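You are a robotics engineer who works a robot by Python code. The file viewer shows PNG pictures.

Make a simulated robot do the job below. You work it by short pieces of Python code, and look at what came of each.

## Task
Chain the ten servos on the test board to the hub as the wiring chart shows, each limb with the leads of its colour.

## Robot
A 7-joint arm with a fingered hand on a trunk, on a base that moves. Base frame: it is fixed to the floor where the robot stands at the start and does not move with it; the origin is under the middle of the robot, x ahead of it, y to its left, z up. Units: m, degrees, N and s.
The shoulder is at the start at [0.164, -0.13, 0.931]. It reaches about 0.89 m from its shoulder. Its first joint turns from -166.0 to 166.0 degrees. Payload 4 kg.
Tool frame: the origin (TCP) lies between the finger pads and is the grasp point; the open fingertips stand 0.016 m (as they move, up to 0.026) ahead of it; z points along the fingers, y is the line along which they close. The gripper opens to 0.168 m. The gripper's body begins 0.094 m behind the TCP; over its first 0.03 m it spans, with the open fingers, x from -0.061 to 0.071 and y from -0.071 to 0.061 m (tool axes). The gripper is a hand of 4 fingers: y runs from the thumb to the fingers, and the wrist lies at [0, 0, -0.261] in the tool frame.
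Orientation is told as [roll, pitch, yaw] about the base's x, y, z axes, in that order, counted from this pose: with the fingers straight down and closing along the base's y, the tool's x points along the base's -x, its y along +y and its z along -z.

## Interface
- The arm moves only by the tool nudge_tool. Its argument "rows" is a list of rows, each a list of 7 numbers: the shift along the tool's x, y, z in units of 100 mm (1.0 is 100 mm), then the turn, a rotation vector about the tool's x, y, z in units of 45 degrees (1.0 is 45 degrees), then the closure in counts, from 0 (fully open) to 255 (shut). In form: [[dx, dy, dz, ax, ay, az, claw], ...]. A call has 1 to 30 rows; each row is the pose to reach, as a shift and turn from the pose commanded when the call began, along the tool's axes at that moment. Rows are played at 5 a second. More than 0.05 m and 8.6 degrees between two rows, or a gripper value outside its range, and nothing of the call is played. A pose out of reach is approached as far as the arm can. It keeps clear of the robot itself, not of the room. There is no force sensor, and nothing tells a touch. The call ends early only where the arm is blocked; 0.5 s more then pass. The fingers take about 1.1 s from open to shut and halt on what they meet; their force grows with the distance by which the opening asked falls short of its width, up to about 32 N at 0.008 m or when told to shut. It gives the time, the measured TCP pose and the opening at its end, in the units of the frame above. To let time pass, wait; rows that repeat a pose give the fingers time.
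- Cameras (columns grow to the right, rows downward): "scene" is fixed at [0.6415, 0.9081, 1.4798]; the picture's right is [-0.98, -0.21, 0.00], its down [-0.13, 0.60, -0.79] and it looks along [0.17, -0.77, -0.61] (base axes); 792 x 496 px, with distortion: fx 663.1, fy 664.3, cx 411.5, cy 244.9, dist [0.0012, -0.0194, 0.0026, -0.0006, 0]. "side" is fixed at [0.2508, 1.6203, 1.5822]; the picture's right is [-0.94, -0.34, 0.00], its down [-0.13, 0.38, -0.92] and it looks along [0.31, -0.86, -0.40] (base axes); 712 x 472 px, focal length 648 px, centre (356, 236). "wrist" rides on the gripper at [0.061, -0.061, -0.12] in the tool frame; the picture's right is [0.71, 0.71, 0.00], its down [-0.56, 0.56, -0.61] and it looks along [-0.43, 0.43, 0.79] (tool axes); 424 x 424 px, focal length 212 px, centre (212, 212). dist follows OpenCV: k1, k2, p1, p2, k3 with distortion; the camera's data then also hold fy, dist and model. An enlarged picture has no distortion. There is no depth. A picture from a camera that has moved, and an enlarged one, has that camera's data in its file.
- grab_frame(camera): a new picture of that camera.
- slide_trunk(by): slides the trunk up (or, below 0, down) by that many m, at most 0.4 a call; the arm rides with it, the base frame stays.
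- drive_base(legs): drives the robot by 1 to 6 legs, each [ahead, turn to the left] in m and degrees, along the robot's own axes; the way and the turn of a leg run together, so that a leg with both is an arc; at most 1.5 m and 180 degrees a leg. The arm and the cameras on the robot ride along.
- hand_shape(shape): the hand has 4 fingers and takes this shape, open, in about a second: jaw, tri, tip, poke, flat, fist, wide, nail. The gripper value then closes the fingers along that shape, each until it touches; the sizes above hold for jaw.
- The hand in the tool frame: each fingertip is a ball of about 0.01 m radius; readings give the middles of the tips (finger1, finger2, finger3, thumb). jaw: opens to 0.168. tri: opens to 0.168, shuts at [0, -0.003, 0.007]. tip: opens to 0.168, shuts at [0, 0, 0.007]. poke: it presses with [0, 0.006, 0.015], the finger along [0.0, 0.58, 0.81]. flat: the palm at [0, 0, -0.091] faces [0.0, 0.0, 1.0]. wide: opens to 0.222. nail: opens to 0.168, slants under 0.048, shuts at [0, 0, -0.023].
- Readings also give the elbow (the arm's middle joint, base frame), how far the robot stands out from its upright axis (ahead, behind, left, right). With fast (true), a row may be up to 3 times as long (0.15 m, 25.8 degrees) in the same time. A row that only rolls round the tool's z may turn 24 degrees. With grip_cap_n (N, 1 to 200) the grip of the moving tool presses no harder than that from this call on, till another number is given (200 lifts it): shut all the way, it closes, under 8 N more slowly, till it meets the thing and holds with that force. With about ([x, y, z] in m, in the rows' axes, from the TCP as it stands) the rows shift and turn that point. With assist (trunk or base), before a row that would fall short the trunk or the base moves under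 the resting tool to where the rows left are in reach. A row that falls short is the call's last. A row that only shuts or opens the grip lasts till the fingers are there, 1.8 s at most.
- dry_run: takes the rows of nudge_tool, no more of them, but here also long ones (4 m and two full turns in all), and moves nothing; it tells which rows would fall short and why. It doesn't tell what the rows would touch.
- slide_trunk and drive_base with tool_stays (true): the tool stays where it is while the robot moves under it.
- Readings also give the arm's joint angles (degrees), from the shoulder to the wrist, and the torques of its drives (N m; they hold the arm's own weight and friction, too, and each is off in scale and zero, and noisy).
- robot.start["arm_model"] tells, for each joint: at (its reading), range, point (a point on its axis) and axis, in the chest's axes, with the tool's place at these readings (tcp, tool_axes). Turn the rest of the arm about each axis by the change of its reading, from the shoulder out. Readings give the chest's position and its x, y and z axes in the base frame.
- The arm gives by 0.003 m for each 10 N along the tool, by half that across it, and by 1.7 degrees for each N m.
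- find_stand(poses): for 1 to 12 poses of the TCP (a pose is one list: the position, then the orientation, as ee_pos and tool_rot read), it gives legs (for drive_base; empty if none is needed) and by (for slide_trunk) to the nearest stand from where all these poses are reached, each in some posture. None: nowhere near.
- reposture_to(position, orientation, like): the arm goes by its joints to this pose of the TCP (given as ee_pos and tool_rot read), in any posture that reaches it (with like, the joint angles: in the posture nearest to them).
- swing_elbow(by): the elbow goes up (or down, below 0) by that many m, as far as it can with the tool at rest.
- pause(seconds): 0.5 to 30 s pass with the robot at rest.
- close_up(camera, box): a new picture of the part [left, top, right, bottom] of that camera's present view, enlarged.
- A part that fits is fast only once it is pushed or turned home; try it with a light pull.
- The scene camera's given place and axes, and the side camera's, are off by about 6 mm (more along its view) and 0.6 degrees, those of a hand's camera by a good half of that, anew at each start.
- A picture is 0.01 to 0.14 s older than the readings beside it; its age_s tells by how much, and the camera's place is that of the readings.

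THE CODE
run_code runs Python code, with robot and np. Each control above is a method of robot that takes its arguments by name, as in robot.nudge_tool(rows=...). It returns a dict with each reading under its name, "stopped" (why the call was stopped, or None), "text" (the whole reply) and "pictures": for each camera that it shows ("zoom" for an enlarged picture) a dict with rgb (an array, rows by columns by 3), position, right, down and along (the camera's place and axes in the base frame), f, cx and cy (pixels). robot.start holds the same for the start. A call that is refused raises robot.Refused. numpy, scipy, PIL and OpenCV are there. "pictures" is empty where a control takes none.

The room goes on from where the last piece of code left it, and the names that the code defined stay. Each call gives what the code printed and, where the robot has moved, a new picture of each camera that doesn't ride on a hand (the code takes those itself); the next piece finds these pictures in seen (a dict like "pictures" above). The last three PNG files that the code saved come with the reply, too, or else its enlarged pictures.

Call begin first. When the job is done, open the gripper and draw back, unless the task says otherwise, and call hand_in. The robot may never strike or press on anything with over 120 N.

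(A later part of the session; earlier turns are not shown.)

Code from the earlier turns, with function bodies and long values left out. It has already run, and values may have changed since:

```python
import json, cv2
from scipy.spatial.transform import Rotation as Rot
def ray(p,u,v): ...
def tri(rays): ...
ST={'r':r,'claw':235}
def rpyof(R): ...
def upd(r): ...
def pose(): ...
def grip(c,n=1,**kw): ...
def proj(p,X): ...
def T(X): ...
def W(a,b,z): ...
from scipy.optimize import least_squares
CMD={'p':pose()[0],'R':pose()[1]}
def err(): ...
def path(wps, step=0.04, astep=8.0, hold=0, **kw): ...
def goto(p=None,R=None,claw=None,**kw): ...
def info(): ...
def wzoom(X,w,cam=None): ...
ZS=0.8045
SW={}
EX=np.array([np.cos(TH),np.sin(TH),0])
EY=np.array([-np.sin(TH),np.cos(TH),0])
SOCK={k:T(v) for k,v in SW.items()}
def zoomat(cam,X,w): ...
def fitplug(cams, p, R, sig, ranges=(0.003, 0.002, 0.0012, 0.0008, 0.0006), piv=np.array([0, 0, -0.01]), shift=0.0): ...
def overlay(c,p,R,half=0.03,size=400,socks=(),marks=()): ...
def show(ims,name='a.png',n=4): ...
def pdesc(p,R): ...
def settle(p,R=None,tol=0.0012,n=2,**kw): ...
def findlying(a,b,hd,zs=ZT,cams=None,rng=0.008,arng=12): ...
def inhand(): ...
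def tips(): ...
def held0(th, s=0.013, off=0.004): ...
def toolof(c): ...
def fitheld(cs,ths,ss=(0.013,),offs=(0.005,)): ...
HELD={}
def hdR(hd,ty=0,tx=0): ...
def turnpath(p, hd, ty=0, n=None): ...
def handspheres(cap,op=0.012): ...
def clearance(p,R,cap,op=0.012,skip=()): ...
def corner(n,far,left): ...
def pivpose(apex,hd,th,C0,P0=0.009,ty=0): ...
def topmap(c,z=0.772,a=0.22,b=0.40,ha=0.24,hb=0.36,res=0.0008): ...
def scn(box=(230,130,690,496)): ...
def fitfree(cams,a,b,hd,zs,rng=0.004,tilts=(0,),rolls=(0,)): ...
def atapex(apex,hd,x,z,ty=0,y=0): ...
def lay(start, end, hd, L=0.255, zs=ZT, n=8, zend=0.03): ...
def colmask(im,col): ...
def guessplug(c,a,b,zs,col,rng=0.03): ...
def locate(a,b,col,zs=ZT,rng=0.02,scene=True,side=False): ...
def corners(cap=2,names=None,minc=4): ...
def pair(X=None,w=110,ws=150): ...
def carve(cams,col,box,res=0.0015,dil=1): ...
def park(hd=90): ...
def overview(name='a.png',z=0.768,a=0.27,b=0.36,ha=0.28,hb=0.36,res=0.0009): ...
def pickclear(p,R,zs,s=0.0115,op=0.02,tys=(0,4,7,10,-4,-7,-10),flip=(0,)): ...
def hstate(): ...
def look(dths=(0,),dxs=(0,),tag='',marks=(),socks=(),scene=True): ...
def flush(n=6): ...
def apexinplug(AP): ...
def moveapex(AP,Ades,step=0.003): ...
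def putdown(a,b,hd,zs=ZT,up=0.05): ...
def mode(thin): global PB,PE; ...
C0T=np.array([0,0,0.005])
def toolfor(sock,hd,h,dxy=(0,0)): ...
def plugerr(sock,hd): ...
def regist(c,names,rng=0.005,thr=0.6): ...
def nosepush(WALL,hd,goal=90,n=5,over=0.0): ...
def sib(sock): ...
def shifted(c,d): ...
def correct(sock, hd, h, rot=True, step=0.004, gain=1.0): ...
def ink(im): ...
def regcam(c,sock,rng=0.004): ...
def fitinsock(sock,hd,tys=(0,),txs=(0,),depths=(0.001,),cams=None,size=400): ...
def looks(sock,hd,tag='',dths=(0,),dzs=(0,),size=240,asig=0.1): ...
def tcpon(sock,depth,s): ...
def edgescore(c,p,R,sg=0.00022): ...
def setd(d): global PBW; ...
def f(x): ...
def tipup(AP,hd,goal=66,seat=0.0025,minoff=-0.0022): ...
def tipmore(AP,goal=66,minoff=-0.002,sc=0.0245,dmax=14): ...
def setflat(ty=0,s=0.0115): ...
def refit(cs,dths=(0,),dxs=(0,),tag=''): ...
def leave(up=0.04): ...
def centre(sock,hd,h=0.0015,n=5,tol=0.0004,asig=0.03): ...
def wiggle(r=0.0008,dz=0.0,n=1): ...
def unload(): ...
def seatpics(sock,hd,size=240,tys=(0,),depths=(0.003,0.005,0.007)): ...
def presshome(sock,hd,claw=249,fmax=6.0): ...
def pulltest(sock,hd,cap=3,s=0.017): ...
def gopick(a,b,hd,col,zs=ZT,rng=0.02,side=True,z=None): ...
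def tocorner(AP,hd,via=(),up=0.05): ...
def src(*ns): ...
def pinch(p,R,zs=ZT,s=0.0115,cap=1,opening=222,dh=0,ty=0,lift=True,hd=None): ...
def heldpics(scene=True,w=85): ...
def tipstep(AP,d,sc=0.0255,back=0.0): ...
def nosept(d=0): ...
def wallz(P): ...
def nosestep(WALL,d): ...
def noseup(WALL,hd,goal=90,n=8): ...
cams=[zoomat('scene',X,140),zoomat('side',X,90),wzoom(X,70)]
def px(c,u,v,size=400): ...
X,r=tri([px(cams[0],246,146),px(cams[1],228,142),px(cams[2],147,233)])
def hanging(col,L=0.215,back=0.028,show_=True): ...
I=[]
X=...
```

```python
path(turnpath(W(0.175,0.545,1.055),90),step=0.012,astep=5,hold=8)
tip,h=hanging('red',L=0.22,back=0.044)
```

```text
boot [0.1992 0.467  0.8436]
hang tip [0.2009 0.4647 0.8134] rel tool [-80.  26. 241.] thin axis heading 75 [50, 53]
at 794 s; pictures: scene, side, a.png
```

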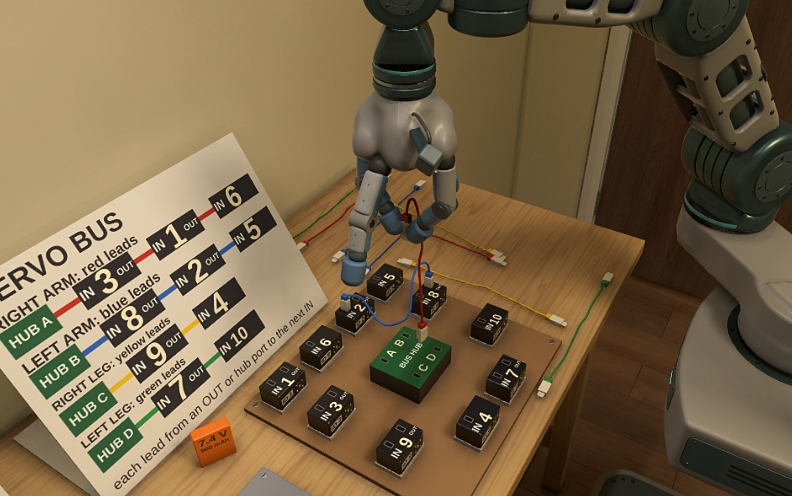

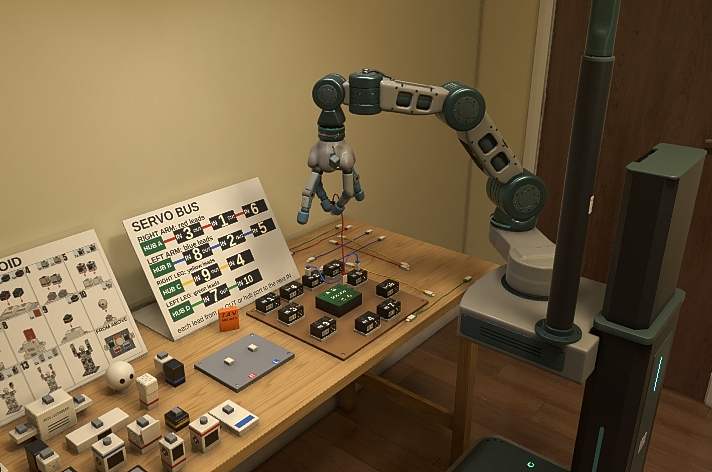

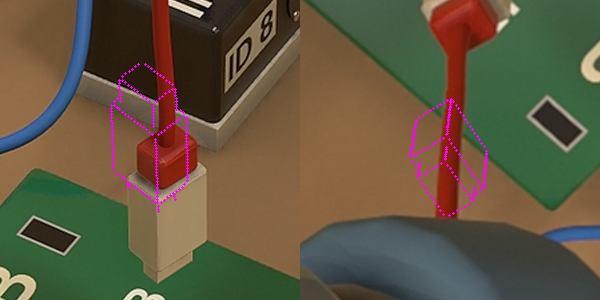

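```python
def blob(c,col,X,rmm=0.0028,win=0.05):
    m=colmask(c['rgb'],col).astype(np.uint8);sc=c['f']/((X-c['position'])@c['along'])
    D=cv2.distanceTransform(m,cv2.DIST_L2,5);u,v=proj(c,X)[0];yy,xx=np.mgrid[:m.shape[0],:m.shape[1]]
    D=D*(np.hypot(xx-u,yy-v)<win*sc);j=np.unravel_index(D.argmax(),D.shape)
    w=(D>0.7*D.max())&(np.hypot(xx-j[1],yy-j[0])<0.008*sc)
    return xx[w].mean()+.5,yy[w].mean()+.5,D.max()/sc
def hanging(col,L=0.22,back=0.044,show_=True):
    p,R=pose();X=p+R@[-back,0,L-0.031]
    cams=[zoomat('scene',X,150),zoomat('side',X,100),wzoom(X,80)]
    bs=[blob(c,col,X) for c in cams];B,r=tri([ray(c,b[0],b[1]) for c,b in zip(cams,bs)]);best=None;print('boot',T(B),np.round(r,4),[round(b[2]*1000,1) for b in bs])
    cams=[cams[0],cams[1]]
    for h in range(0,180,20):
        o=fitplug(cams,B-[0,0,0.0245],hdR(h),[0.003]*3+[0.1,0.1,0.3],ranges=(0.002,0.0012,0.0008),shift=0.002)
        if best is None or sum(o[2])>sum(best[2]): best=o
    pp,Rp,q,_=best;tip=pp+Rp[:,2]*0.007;h=np.degrees(np.arctan2(Rp[:,0]@EY,Rp[:,0]@EX))%180
    print('hang tip',T(tip),'rel tool',np.round(R.T@(tip-p)*1000),'thin axis heading %.0f'%h,q)
    if show_: show([overlay(c,pp,Rp,size=300,half=0.03) for c in cams],n=2)
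    return tip,h
tip,h=hanging('red')
```

```text
boot [0.178  0.4999 0.8658] [0.0003 0.0002 0.0003] [np.float64(4.9), np.float64(4.8), np.float64(4.3)]
hang tip [0.178  0.4993 0.8345] rel tool [-45.   3. 220.] thin axis heading 162 [130, 124]
at 794 s; pictures: a.png
```

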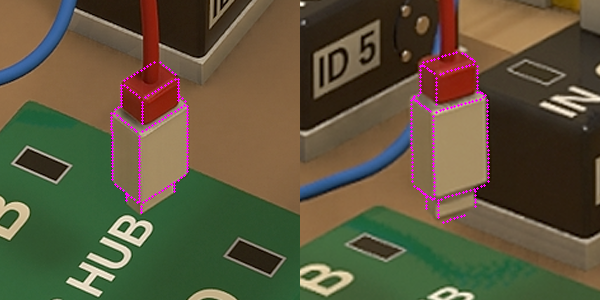

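```python
def land(tip,spot,dirn,prof=((.015,.003),(.035,.009),(.06,.02),(.085,.038),(.11,.06),(.135,.09),(.15,.125),(.16,.155)),pics=(2,4,7)):
    S=CMD['p']+(spot-tip);u=np.cos(np.radians(dirn))*EX+np.sin(np.radians(dirn))*EY
    goto(S+[0,0,0.008],step=0.008,hold=4);goto(S-[0,0,0.001],step=0.004,hold=1);I=[]
    for i,(dx,dz) in enumerate(prof):
        goto(S+u*dx-[0,0,dz],step=0.012)
        if i in pics: c=zoomat('scene',spot+u*0.03+[0,0,0.01],170);I.append(cv2.resize(c['rgb'][:,147:645],(330,330)))
    return I
I=land(tip,W(0.164,0.504,ZS),2);show(I,n=3);info()
```

```text
t 807.6 T [0.3209 0.5537 0.8697] err [-0.  -1.6 -0.3  0.1  0.   0.1] w 0.0071 q [38.6, -78.4, 76.9, 12.8, 18.8, 90.3, 21.4]
at 808 s; pictures: scene, side, a.png
```

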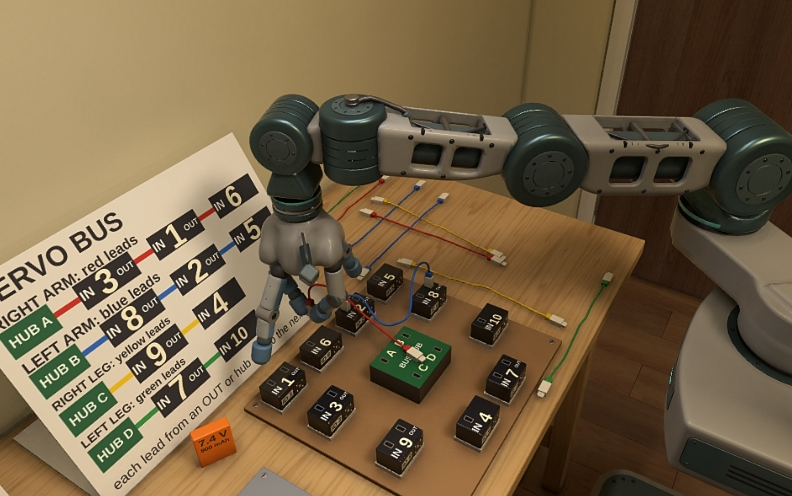

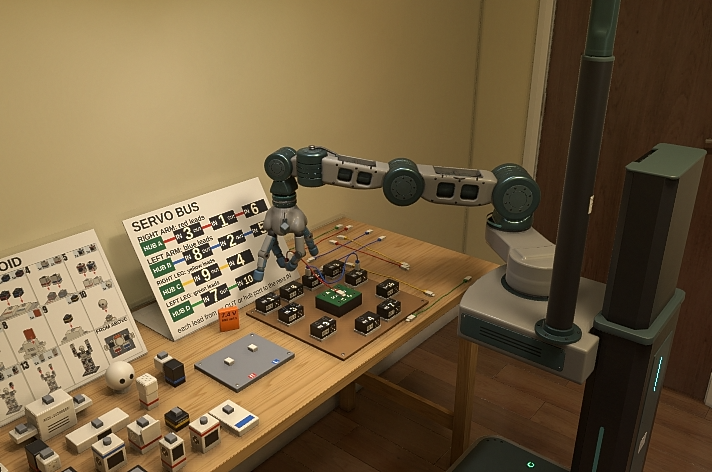

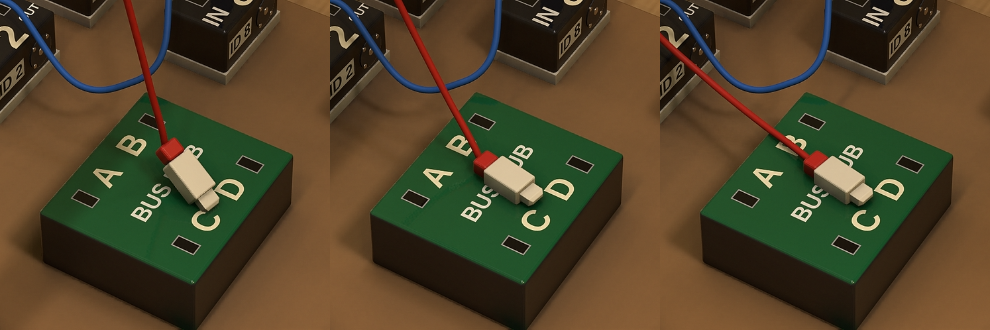

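```python
sock='6i';hd=90
grip(255,1,grip_cap_n=4)
settle(SW[sock]+[0,0,0.045],hdR(90),step=0.008);info();print(tips())
print(ST['r']['elbow'],ST['r']['trunk travel left (down, up)'])
e,a=looks(sock,hd,'over',dths=(0,-12,-24),dzs=(0,));flush()
for cap in (3,5): print(clearance(SW[sock]+[0,0,0.013+0.005],hdR(90),cap))
```

```text
t 810.3 T [0.3256 0.5589 0.8492] err [ 1.1 -0.4 -0.3  0.   0.2 -0.2] w 0.006 q [36.8, -76.7, 81.2, 8.5, 18.5, 90.2, 21.2]
w 6.0 side x 106 z 1.0 | f2 [-0.3 10.5  6.3] th [ -0.3 -11.1   6.5]
[0.6474, 0.2172, 1.0738] [-0.549, 0.041]
over tip [ 0.6 -1.6 21. ] ang [3.  2.4 2.2] | piv 88 s 10.7 off 0.8 [64, 63] reg [-1.   1.2] [-0.2  0.3] errz -0.3
{'rear': (np.float64(3.3), 'plug2i'), 'pinch': (np.float64(2.5), 's6'), 'front': (np.float64(13.9), 's1')}
{'rear': (np.float64(-5.6), 'plug2i'), 'pinch': (np.float64(2.5), 's6'), 'front': (np.float64(4.7), 's1')}
at 810 s; pictures: scene, side, a.png
```

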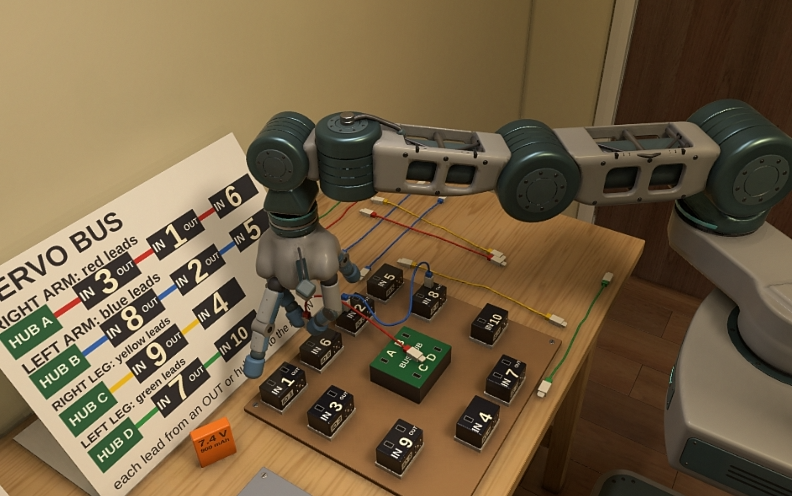

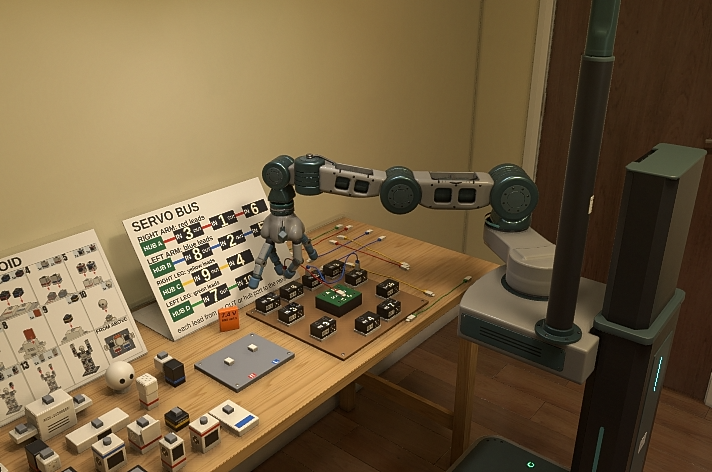

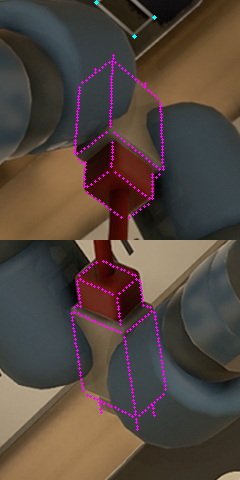

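```python
grip(255,3,grip_cap_n=3)
correct(sock,hd,0.005,rot=False);e,a=looks(sock,hd,'5mm',dths=(0,-8,8),dzs=(0,0.002),size=400)
for i in range(2):
    correct(sock,hd,0.002,rot=False,gain=0.85);e,a=looks(sock,hd,'ctr',dths=(0,-6,6),size=400,asig=0.05)
flush(3);info();print(tips())
```

```text
5mm tip [-1.  -0.7  6.1] ang [-0.6  1.2  2.5] | piv 89 s 10.1 off 0.3 [69, 75] reg [0.3 1.8] [-0.2  0.3] errz -0.3
ctr tip [-0.4  0.   2.9] ang [-0.6  0.3  2.1] | piv 90 s 9.5 off 0.0 [69, 80] reg [-0.1  0.1] [-0.3  0.3] errz -0.0
ctr tip [-0.   0.7  3. ] ang [2.4 0.7 1.7] | piv 89 s 9.3 off -0.1 [67, 67] reg [-0.4  1.4] [-0.3  0.4] errz -1.1
t 814.3 T [0.326  0.5619 0.8274] err [ 1.   0.4 -1.1  0.   0.2 -0.2] w 0.0066 q [36.3, -76.2, 85.7, 4.0, 18.7, 90.2, 21.2]
w 6.6 side x 114 z -3.8 | f2 [ 0.3 11.9  5.9] th [-0.1 -9.9  6.4]
at 814 s; pictures: scene, side, a.png
```

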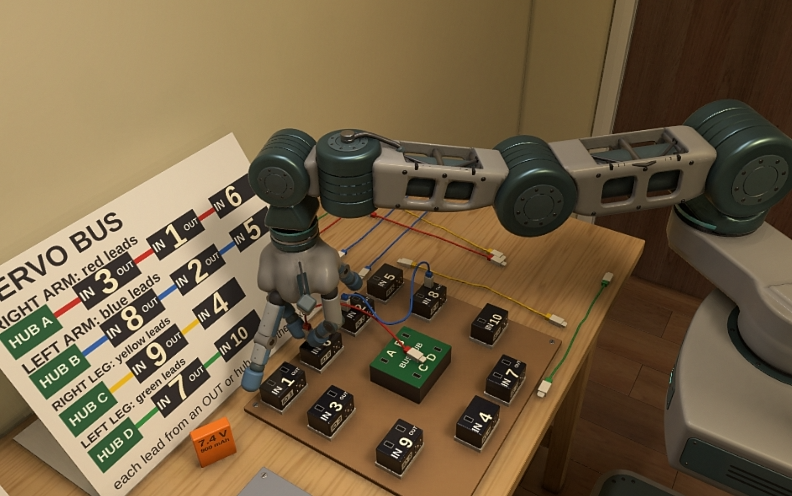

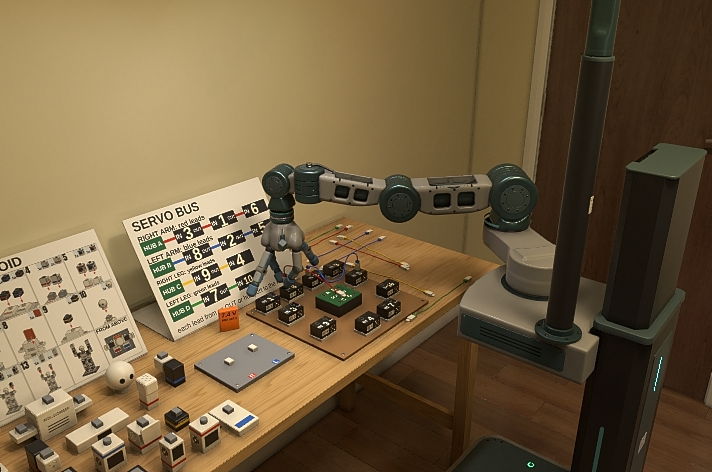

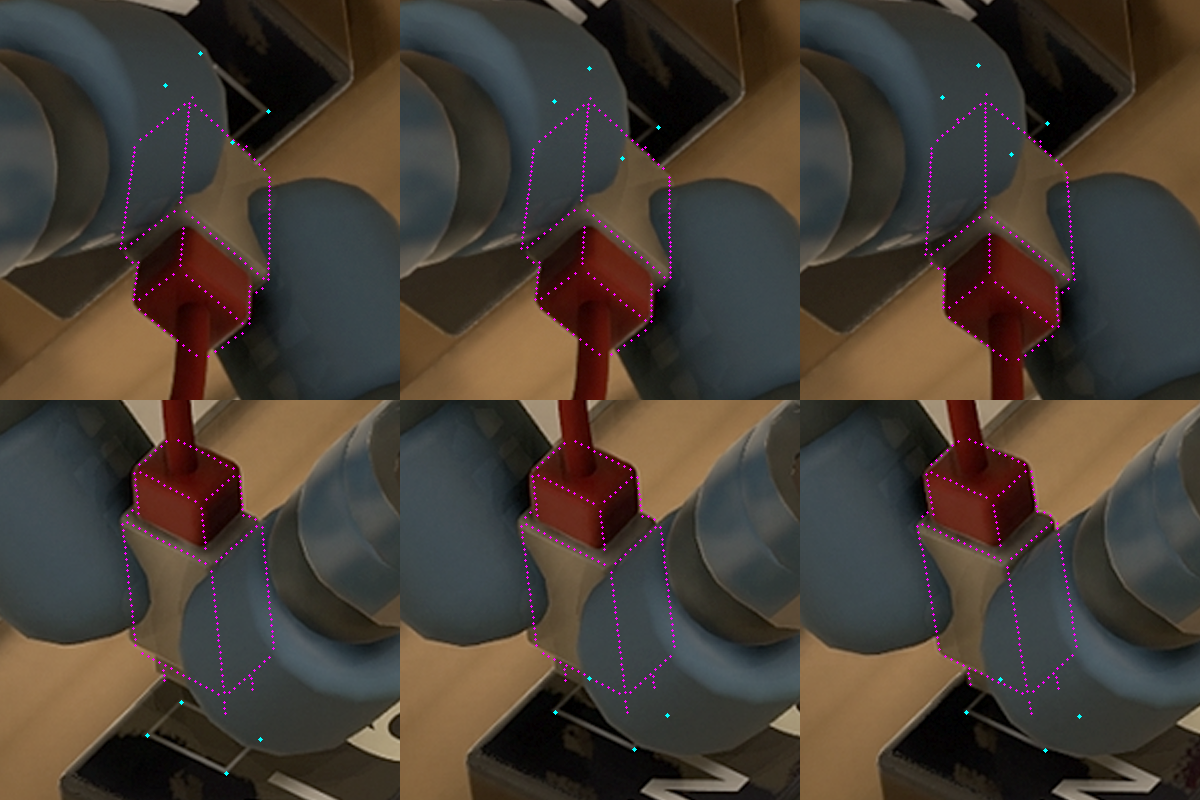

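```python
goto(CMD['p']+[0,0,0.012],step=0.006,hold=1)
r=upd(robot.swing_elbow(by=0.15));print(r['text']);info()
```

```text
time: 815.8
ee_pos: [0.9225, 0.2955, 0.8424]
tool_rot: [0.0, 0.2, -109.3]
grip_width: 0.006
shape: tip
fingertips: [[0.1169, -0.0002, -0.0059], [0.0003, 0.0119, 0.0059], [-0.1107, 0.0001, -0.0024], [-0.0001, -0.0099, 0.0064]]
joint angles: [36.4, -76.4, 83.0, 6.7, 18.7, 90.2, 21.2]
joint torques: [0.0, 0.59, -21.78, -5.72, 0.1, 0.11, -0.11]
elbow: [0.6482, 0.2148, 1.064]
out of reach, approached as far as the arm can: row 1
trunk travel left (down, up): [-0.549, 0.041]
robot x, y, heading: [0.2505, 0.2795, -19.1]
stands out: [0.692, 0.262, 0.365, 0.267]
chest position: [0.2498, 0.2815, 1.0679]
chest axes: [[0.9436, -0.331, -0.0001], [0.331, 0.9436, -0.0001], [0.0001, 0.0001, 1.0]]
t 815.8 T [0.326  0.5617 0.8424] err [ 1.1  0.3  1.9  0.   0.2 -0.2] w 0.006 q [36.4, -76.4, 83.0, 6.7, 18.7, 90.2, 21.2]
at 816 s; pictures: scene, side
```

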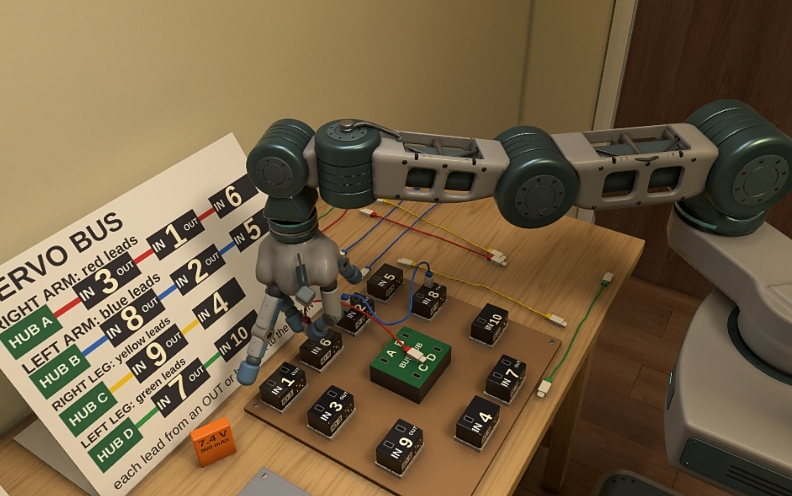

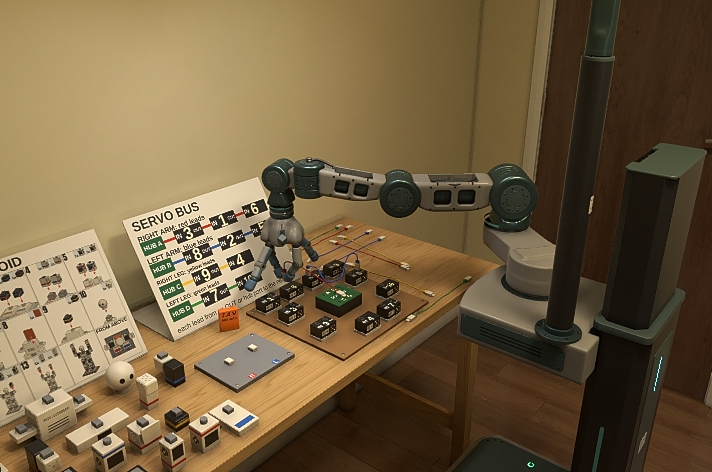

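```python
am=robot.start['arm_model']
print(am if len(str(am))<3000 else str(am)[:3000])
print([n for n in ('fk','FK','ik') if n in globals()])
```

```text
{'at': [51.38, -19.69, -7.83, 97.95, -3.52, 89.88, -118.17], 'range': [[-164.0, 164.0], [-135.0, 135.0], [-84.0, 118.0], [2.0, 147.0], [-84.0, 84.0], [-115.0, 115.0], [-172.0, 172.0]], 'point': [[0.06, 0.0, -0.1597], [0.1636, -0.1297, -0.0797], [0.1636, -0.1297, 0.0001], [0.1635, -0.1296, 0.2648], [0.3436, -0.2407, 0.3003], [0.4096, -0.2761, 0.3001], [0.4096, -0.2761, 0.2301]], 'axis': [[0.0, 0.0, -1.0], [0.0, 0.0, -1.0], [0.5253, 0.8509, 0.0], [0.5253, 0.8509, 0.0], [-0.0018, 0.0011, -1.0], [0.4721, 0.8815, 0.0001], [0.0001, 0.0001, -1.0]], 'slides': [False, False, False, False, False, False, False], 'tcp': [0.4096, -0.2761, 0.0394], 'tool_axes': [[-1.0, 0.0, -0.0001], [0.0, 1.0, 0.0001], [0.0001, 0.0001, -1.0]]}
[]
at 816 s; pictures: none, as the robot has not moved
```

```python
def FK(q):
    p=np.array(am['tcp'],float);R=np.array(am['tool_axes'],float).T
    for i in range(6,-1,-1):
        ax=np.array(am['axis'][i],float);ax/=np.linalg.norm(ax);Q=Rot.from_rotvec(ax*np.radians(q[i]-am['at'][i])).as_matrix();c=np.array(am['point'][i])
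        p=c+Q@(p-c);R=Q@R
    return p,R
def IKlike(q0,fix,target=None):
    p0,R0=FK(q0) if target is None else target
    def f(q):
        p,R=FK(q);return np.r_[(p-p0)*1000,Rot.from_matrix(R0.T@R).as_rotvec(degrees=True)*3,[(q[i]-v)*3 for i,v in fix.items()],(q-q0)*0.01]
    s=least_squares(f,np.array(q0,float));return s.x,np.abs(s.fun[:6]).max()
goto(CMD['p']+[0,0,0.03],step=0.01,hold=1);info()
q=np.array(ST['r']['joint angles']);r=ST['r'];Cx=np.array(r['chest axes']).T
print(np.array(r['chest position'])+Cx@FK(q)[0],r['ee_pos'])
qq=q
for fix in ({4:9},{4:0},{4:0,0:20},{4:0,0:10},{4:0,0:0},{4:0,0:-15}):
    qq,e_=IKlike(qq,fix,FK(q));print(fix,np.round(qq,1),round(e_,2))
```

```text
t 816.8 T [0.3258 0.561  0.87  ] err [ 0.8 -0.5 -0.5 -0.1  0.2 -0.2] w 0.006 q [35.8, -75.8, 76.6, 13.1, 18.5, 90.2, 21.3]
[0.9207 0.2964 0.8704] [0.922, 0.2949, 0.87]
{4: 9} [ 36.7 -75.5  76.8  12.6   9.   90.4  29.6] 0.0
{4: 0} [ 37.  -74.6  76.9  12.5   0.   90.5  37.4] 0.16
{4: 0, 0: 20} [ 20.  -55.4  99.2 -31.2   0.  111.9  35.2] 0.15
{4: 0, 0: 10} [ 10.  -43.2 104.4 -41.7   0.  117.2  33. ] 0.15
{4: 0, 0: 0} [  0.  -30.4 107.9 -48.8   0.  120.8  30.2] 0.16
{4: 0, 0: -15} [-15.  -10.3 110.6 -54.4   0.  123.7  25.1] 0.18
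at 817 s; pictures: scene, side
```

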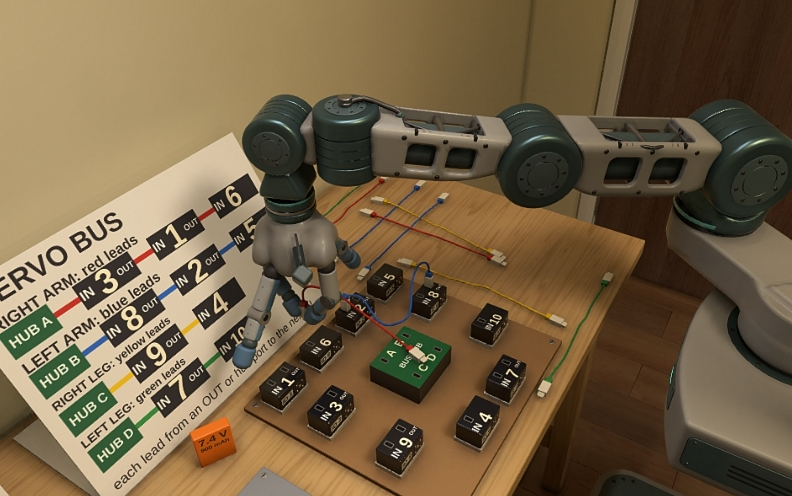

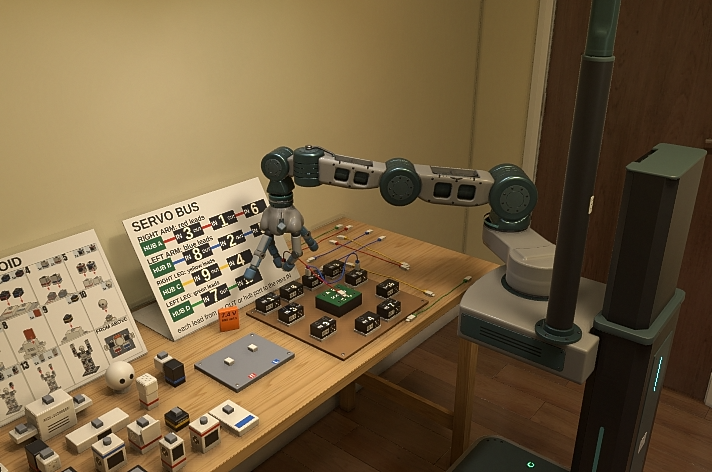

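```python
LO,HI=np.array(am['range']).T
def IKlike(q0,fix,target=None):
    p0,R0=FK(q0) if target is None else target
    def f(q):
        p,R=FK(q);return np.r_[(p-p0)*1000,Rot.from_matrix(R0.T@R).as_rotvec(degrees=True)*3,[(q[i]-v)*3 for i,v in fix.items()],(q-q0)*0.01]
    s=least_squares(f,np.clip(np.array(q0,float),LO+.1,HI-.1),bounds=(LO,HI));return s.x,np.abs(s.fun[:6]).max()
def reposture(fixes,maxdev=0.006):
    p,R=CMD['p'].copy(),CMD['R'].copy()
    for fix in fixes:
        q=np.array(ST['r']['joint angles']);qq,e_=IKlike(q,fix)
        dev=max(np.linalg.norm(FK(q+(qq-q)*t)[0]-FK(q)[0]) for t in (.25,.5,.75))
        print(fix,np.round(qq,1),'res %.2f dev %.1f'%(e_,dev*1000))
        if dev>maxdev or e_>1: raise RuntimeError('step too big')
        r=upd(robot.reposture_to(position=[float(x) for x in p],orientation=[float(x) for x in rpyof(R)],like=[float(x) for x in qq]));print('   ->',r['joint angles'],r['stopped'],np.round(err(),1),r['time'])
reposture([{4:0},{4:0,3:28},{4:0,3:42},{4:0,3:54}])
```

```text
{4: 0} [ 37.  -74.6  76.7  13.    0.   90.3  37.4] res 0.16 dev 0.8
   -> [37.2, -75.3, 76.8, 14.8, 2.6, 88.3, 35.9] None [ 1.2  0.3 -0.7 -0.1 -0.1  0.1] 817.9
{4: 0, 3: 28} [ 35.9 -73.5  69.9  28.    0.   82.   38. ] res 0.18 dev 1.0
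   -> [36.5, -74.1, 71.4, 28.6, 0.1, 80.0, 37.9] None [ 0.2  0.2 -1.  -0.1 -0.   0.1] 819.1
{4: 0, 3: 42} [ 32.3 -69.5  64.3  42.    0.   73.7  37.6] res 0.04 dev 1.0
   -> [30.9, -68.0, 62.2, 45.2, 0.0, 72.5, 37.5] None [-0.2  0.2 -0.7 -0.1 -0.   0.1] 820.3
{4: 0, 3: 54} [ 26.1 -62.6  57.5  54.   -0.   68.4  36.9] res 0.00 dev 0.5
   -> [24.5, -60.7, 56.8, 56.4, 0.0, 66.7, 36.6] None [ 0.2  0.4 -0.9  0.   0.   0.2] 821.3
at 821 s; pictures: scene, side
```

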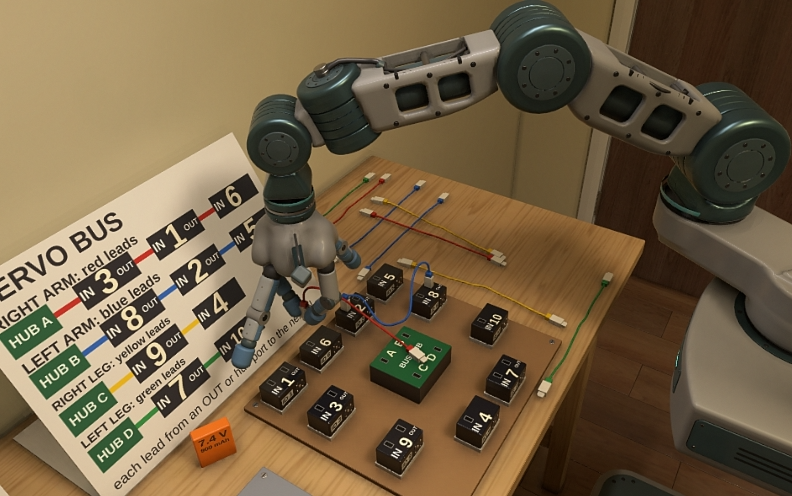

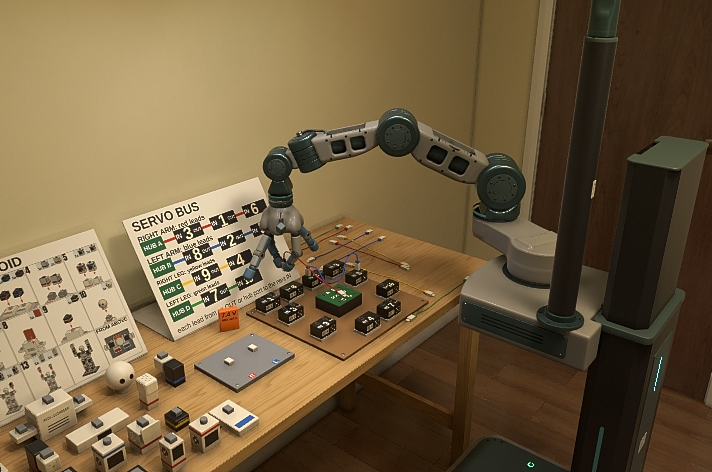

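```python
settle(SW[sock]+[0,0,0.034],hdR(90),step=0.008);e,a=looks(sock,hd,'over',dths=(0,-8,8),dzs=(0,0.002))
correct(sock,hd,0.004,rot=False);e,a=looks(sock,hd,'4mm',dths=(0,-6,6),dzs=(0,0.0015),asig=0.05)
for i in range(3):
    correct(sock,hd,0.001,rot=False,gain=0.85);e,a=looks(sock,hd,'ctr',asig=0.03)
    if np.abs(e[:2]).max()<0.0005 and e[2]<0.0025: break
grip(255,4,grip_cap_n=5);print(tips())
wiggle(0.0006,0.003+max(e[2],0)*0.5);e,a=looks(sock,hd,'in',dzs=(0,0.002),asig=0.05)
flush(6);info()
```

```text
over tip [-0.8 -0.5 12.3] ang [1.9 2.3 3.9] | piv 88 s 9.6 off -0.1 [71, 70] reg [0.3 1.3] [-0.2  0.3] errz -0.3
4mm tip [-0.7 -0.1  4.6] ang [1.5 0.7 2.3] | piv 89 s 9.8 off 0.1 [68, 70] reg [0.7 0.6] [-0.2  0.3] errz 0.1
ctr tip [0.1 0.6 0.4] ang [2.7 1.4 2. ] | piv 89 s 9.8 off 0.1 [75, 63] reg [-1.   0.5] [-0.3  0.4] errz -0.1
ctr tip [0.1 0.3 0.5] ang [2.  4.3 1.9] | piv 86 s 9.3 off -0.2 [68, 63] reg [-0.1  2. ] [-0.3  0.4] errz -0.0
w 5.7 side x 105 z 1.0 | f2 [ 0.5 10.   6.7] th [  0.6 -10.8   5.8]
in tip [ 0.7  0.4 -0.6] ang [1.5 4.  1.3] | piv 86 s 9.7 off 0.5 [74, 71] reg [-0.1  0.3] [-0.3  0.4] errz 0.8
t 829.7 T [0.3257 0.5598 0.8248] err [-0.1  0.4  0.8 -0.1  0.  -0.3] w 0.0059 q [24.2, -60.0, 61.4, 57.3, -0.1, 61.2, 35.8]
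at 830 s; pictures: scene, side, a.png
```

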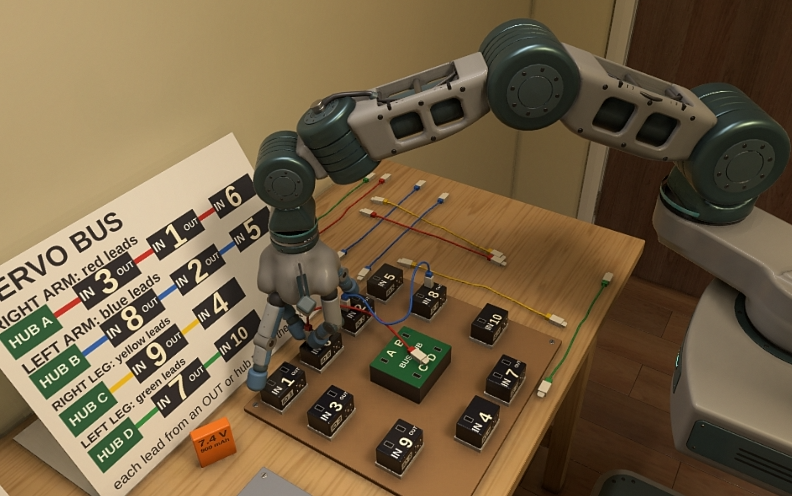

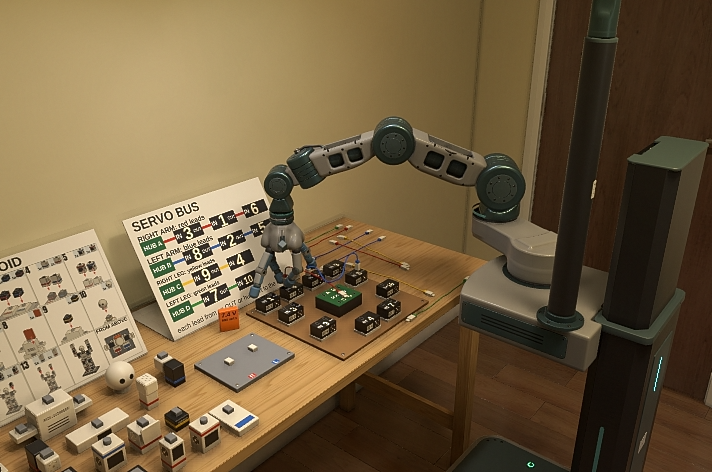

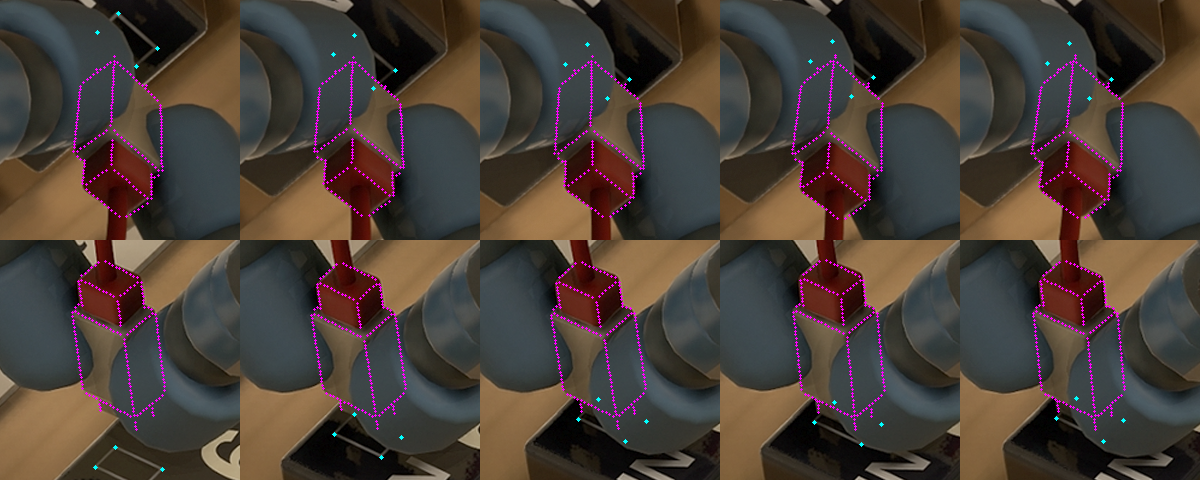

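```python
grip(255,4,grip_cap_n=7);print(tips())
for i in range(4):
    wiggle(0.0005,0.002);e,a=looks(sock,hd,'push',dzs=(0,0.0015),asig=0.05)
    if e[2]<-0.0042 or hstate()[1]<0.0065 or err()[2]>5: break
flush(6);info();print(tips())
```

```text
w 4.9 side x 97 z 5.3 | f2 [ 0.6 10.1  4.4] th [  0.  -11.2   6.1]
push tip [ 0.7  0.3 -1. ] ang [1.2 5.3 1.1] | piv 85 s 9.6 off 0.5 [76, 69] reg [0.  0.2] [-0.3  0.4] errz 2.4
push tip [ 0.8  0.1 -1.6] ang [1.5 5.1 1.2] | piv 85 s 9.3 off 0.5 [72, 73] reg [-0.4  0.7] [-0.3  0.4] errz 4.3
push tip [ 0.8  0.1 -1.3] ang [5.1 4.3 1.3] | piv 86 s 8.3 off 0.3 [64, 67] reg [0.  1.8] [-0.3  0.4] errz 4.3
push tip [ 0.9 -0.2 -2.2] ang [4.6 4.5 2. ] | piv 85 s 7.4 off 0.1 [70, 61] reg [-2. -0.] [-0.3  0.4] errz 5.4
t 837.6 T [0.3244 0.5597 0.8214] err [-1.3  0.3  5.4 -0.2 -0.1 -0.4] w 0.0068 q [24.1, -59.9, 61.6, 57.6, 0.2, 60.7, 35.6]
w 6.8 side x 97 z 5.6 | f2 [-0.1 10.8  5.9] th [  0.  -10.5   5.2]
at 838 s; pictures: scene, side, a.png
```

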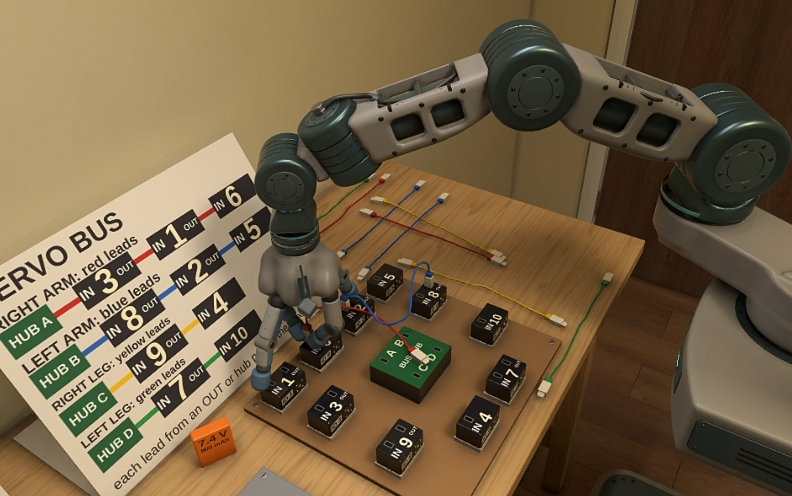

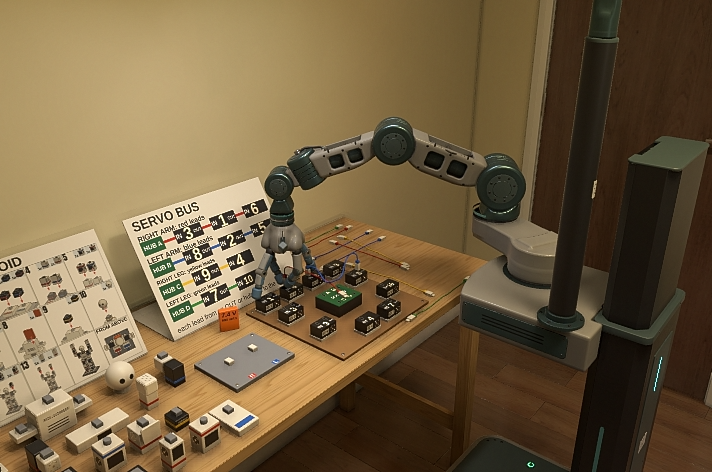

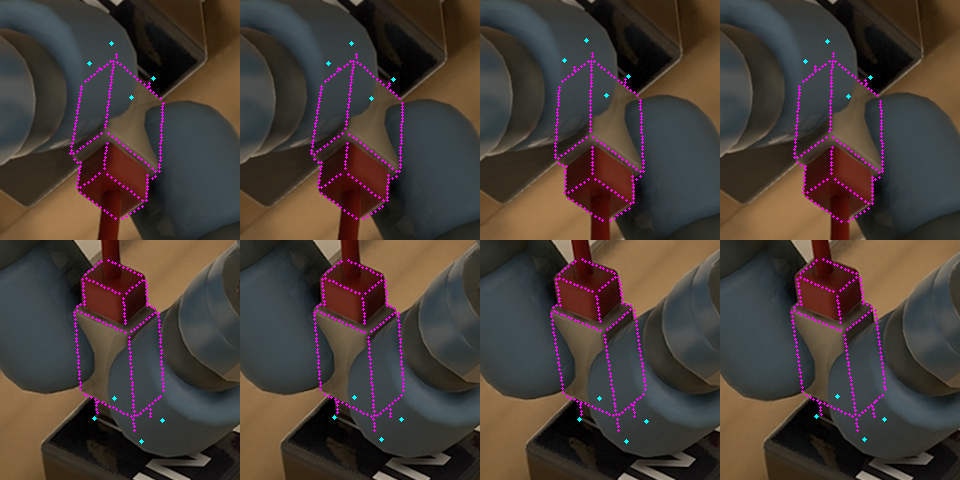

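```python
goto(CMD['p']+[0,0,0.004],step=0.002,hold=1);e,a=looks(sock,hd,'eased',asig=0.05,size=300)
grip(255,4,grip_cap_n=12);print(tips())
goto(CMD['p']-EX*0.0012,step=0.0006,hold=2);e,a=looks(sock,hd,'shift',asig=0.05,size=300)
wiggle(0.0007,0.002);e,a=looks(sock,hd,'push',dzs=(0,0.0015),asig=0.05,size=300)
flush(6);info();print(tips())
```

```text
eased tip [ 0.4  0.5 -0.8] ang [4.9 5.1 1.7] | piv 85 s 8.1 off 0.4 [62, 74] reg [0.3 1.6] [-0.3  0.4] errz 3.4
w 6.2 side x 98 z 4.7 | f2 [-0.1 10.2  5.8] th [  0.  -10.5   5.2]
shift tip [ 0.7  0.1 -1.7] ang [3.3 5.9 1.4] | piv 84 s 8.0 off 0.2 [68, 67] reg [0.2 1. ] [-0.3  0.4] errz 3.3
push tip [ 0.4  0.  -2.4] ang [2.1 4.9 2.3] | piv 85 s 6.8 off -0.2 [76, 57] reg [-0.2  2. ] [-0.3  0.4] errz 2.8
t 841.8 T [0.3253 0.56   0.8208] err [ 0.7  0.6  2.8 -0.2 -0.1 -0.4] w 0.0065 q [24.2, -60.1, 61.4, 57.9, 0.2, 60.5, 35.6]
w 6.5 side x 98 z 4.7 | f2 [-0.6  9.7  5.2] th [-0.7 -9.6  6.2]
at 842 s; pictures: scene, side, a.png
```

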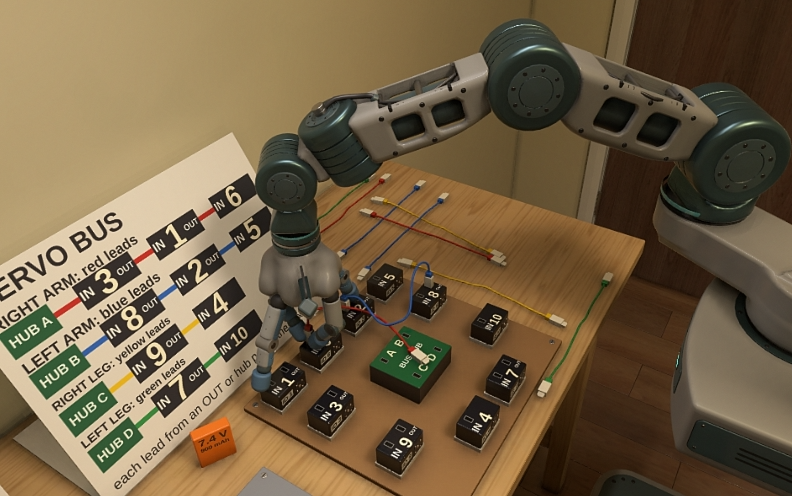

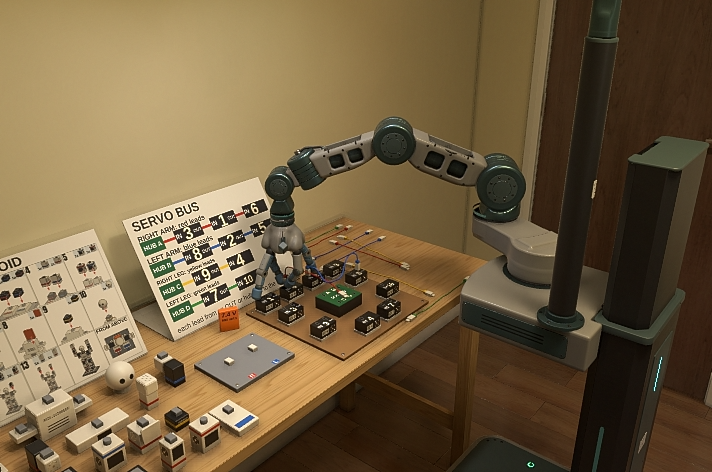

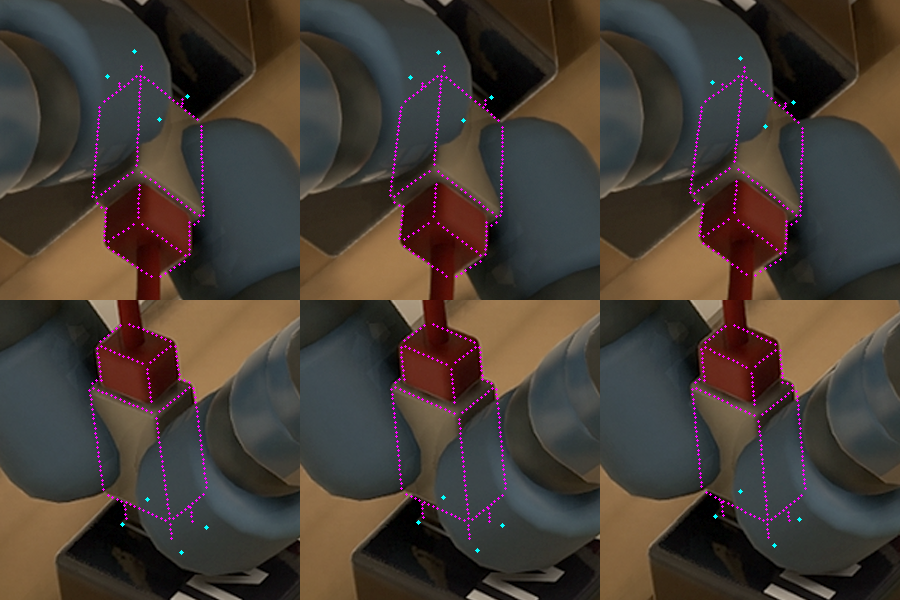

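```python
goto(CMD['p']+[0,0,0.0015],step=0.002)
grip(239,3,grip_cap_n=1);print(tips());e,a=looks(sock,hd,'loose',asig=0.1,size=300)
for i in range(2):
    goto(CMD['p']+[0,0,0.0045],step=0.0015,hold=1);e,a=looks(sock,hd,'up',dzs=(0,-0.0022,-0.0045),dths=(0,-8),asig=0.1,size=300);print(tips())
flush(6);info()
```

```text
w 9.9 side x 124 z -11.9 | f2 [-0.2 14.8  6.9] th [  0.3 -13.5   5.9]
loose tip [ 0.7 -0.2 -2.3] ang [1.1 5.4 0.6] | piv 85 s 6.4 off 0.0 [102, 89] reg [-0.1  1.2] [-0.3  0.5] errz 0.3
up tip [ 0.4  0.1 -2.1] ang [0.6 5.9 2.9] | piv 84 s 7.7 off 0.7 [104, 112] reg [-0.4  0.8] [-0.3  0.5] errz -1.9
w 9.8 side x 124 z -11.9 | f2 [-0.2 14.8  6.9] th [  0.4 -17.    8.4]
up tip [-0.3  0.9 -0.1] ang [5.5 6.5 3.8] | piv 83 s 11.8 off 0.4 [79, 98] reg [-0.8  0.9] [-0.3  0.4] errz -1.3
w 10.4 side x 124 z -11.9 | f2 [-0.2 14.8  6.9] th [ -0.3 -14.1   5.9]
t 845.7 T [0.3269 0.5594 0.8272] err [ 2.3 -0.  -1.3 -0.1 -0.1 -0.4] w 0.0104 q [24.1, -59.9, 60.6, 58.1, 0.0, 61.2, 35.7]
at 846 s; pictures: scene, side, a.png
```

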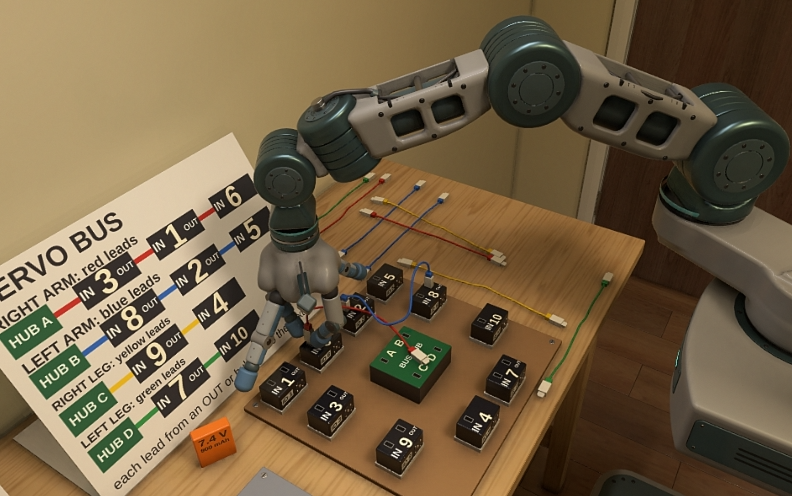

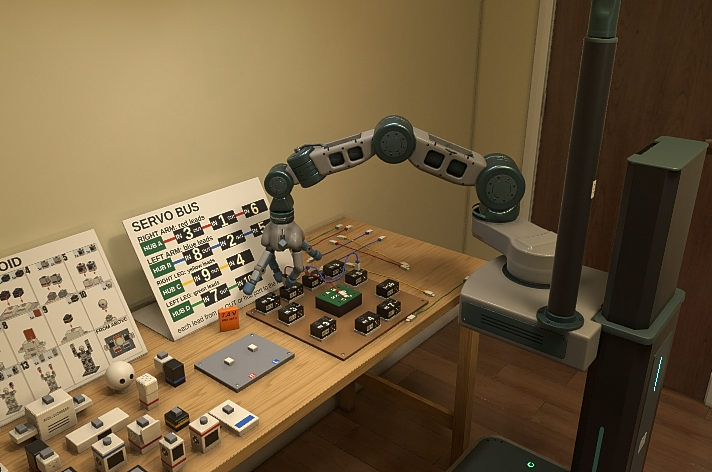

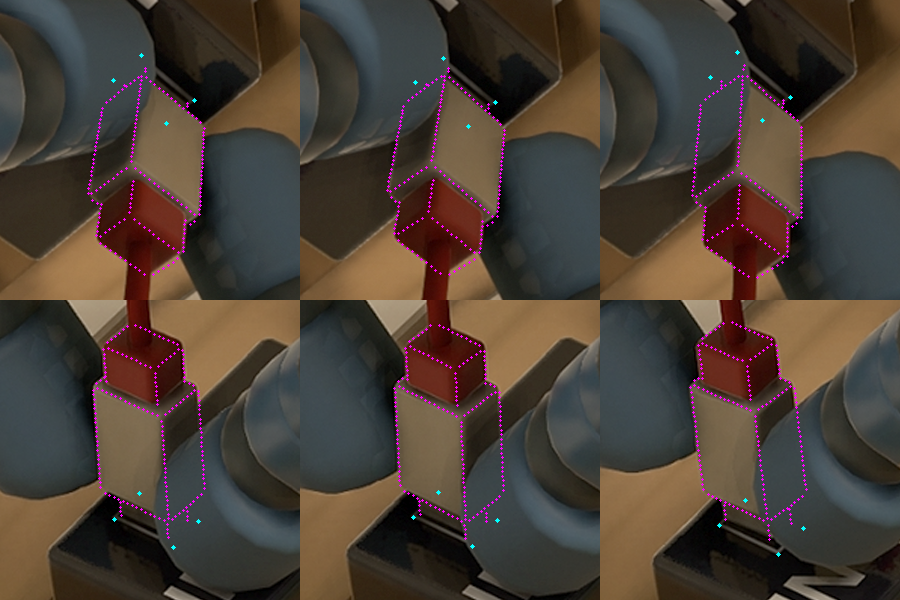

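```python
def tooloff(sock): return np.round((T(HELD['pt']+HELD['Rt']@C0T)-SOCK[sock])*1000,1)
print(tooloff(sock))
d=tooloff(sock)/1000
goto(CMD['p']-EX*d[0]-EY*d[1]-[0,0,0.001],step=0.001,hold=2);e,a=looks(sock,hd,'ctr',dzs=(0,-0.0015),dths=(0,5),asig=0.1,size=400);print(tips(),tooloff(sock))
flush();info()
```

```text
[ 1.8 -0.9 18.5]
ctr tip [-1.9  3.1 -1.3] ang [ 2.1 10.5  3.7] | piv 80 s 12.9 off 0.7 [95, 95] reg [-0.4  0.7] [-0.3  0.5] errz 0.3
w 11.4 side x 124 z -11.9 | f2 [-0.2 14.8  6.9] th [  0.8 -14.7   6.1] [-0.8  0.  18.3]
t 847.0 T [0.3232 0.561  0.8278] err [ 0.5  0.7  0.3 -0.1 -0.1 -0.4] w 0.0114 q [24.3, -60.5, 60.4, 58.7, 0.0, 60.9, 36.0]
at 847 s; pictures: scene, side, a.png
```

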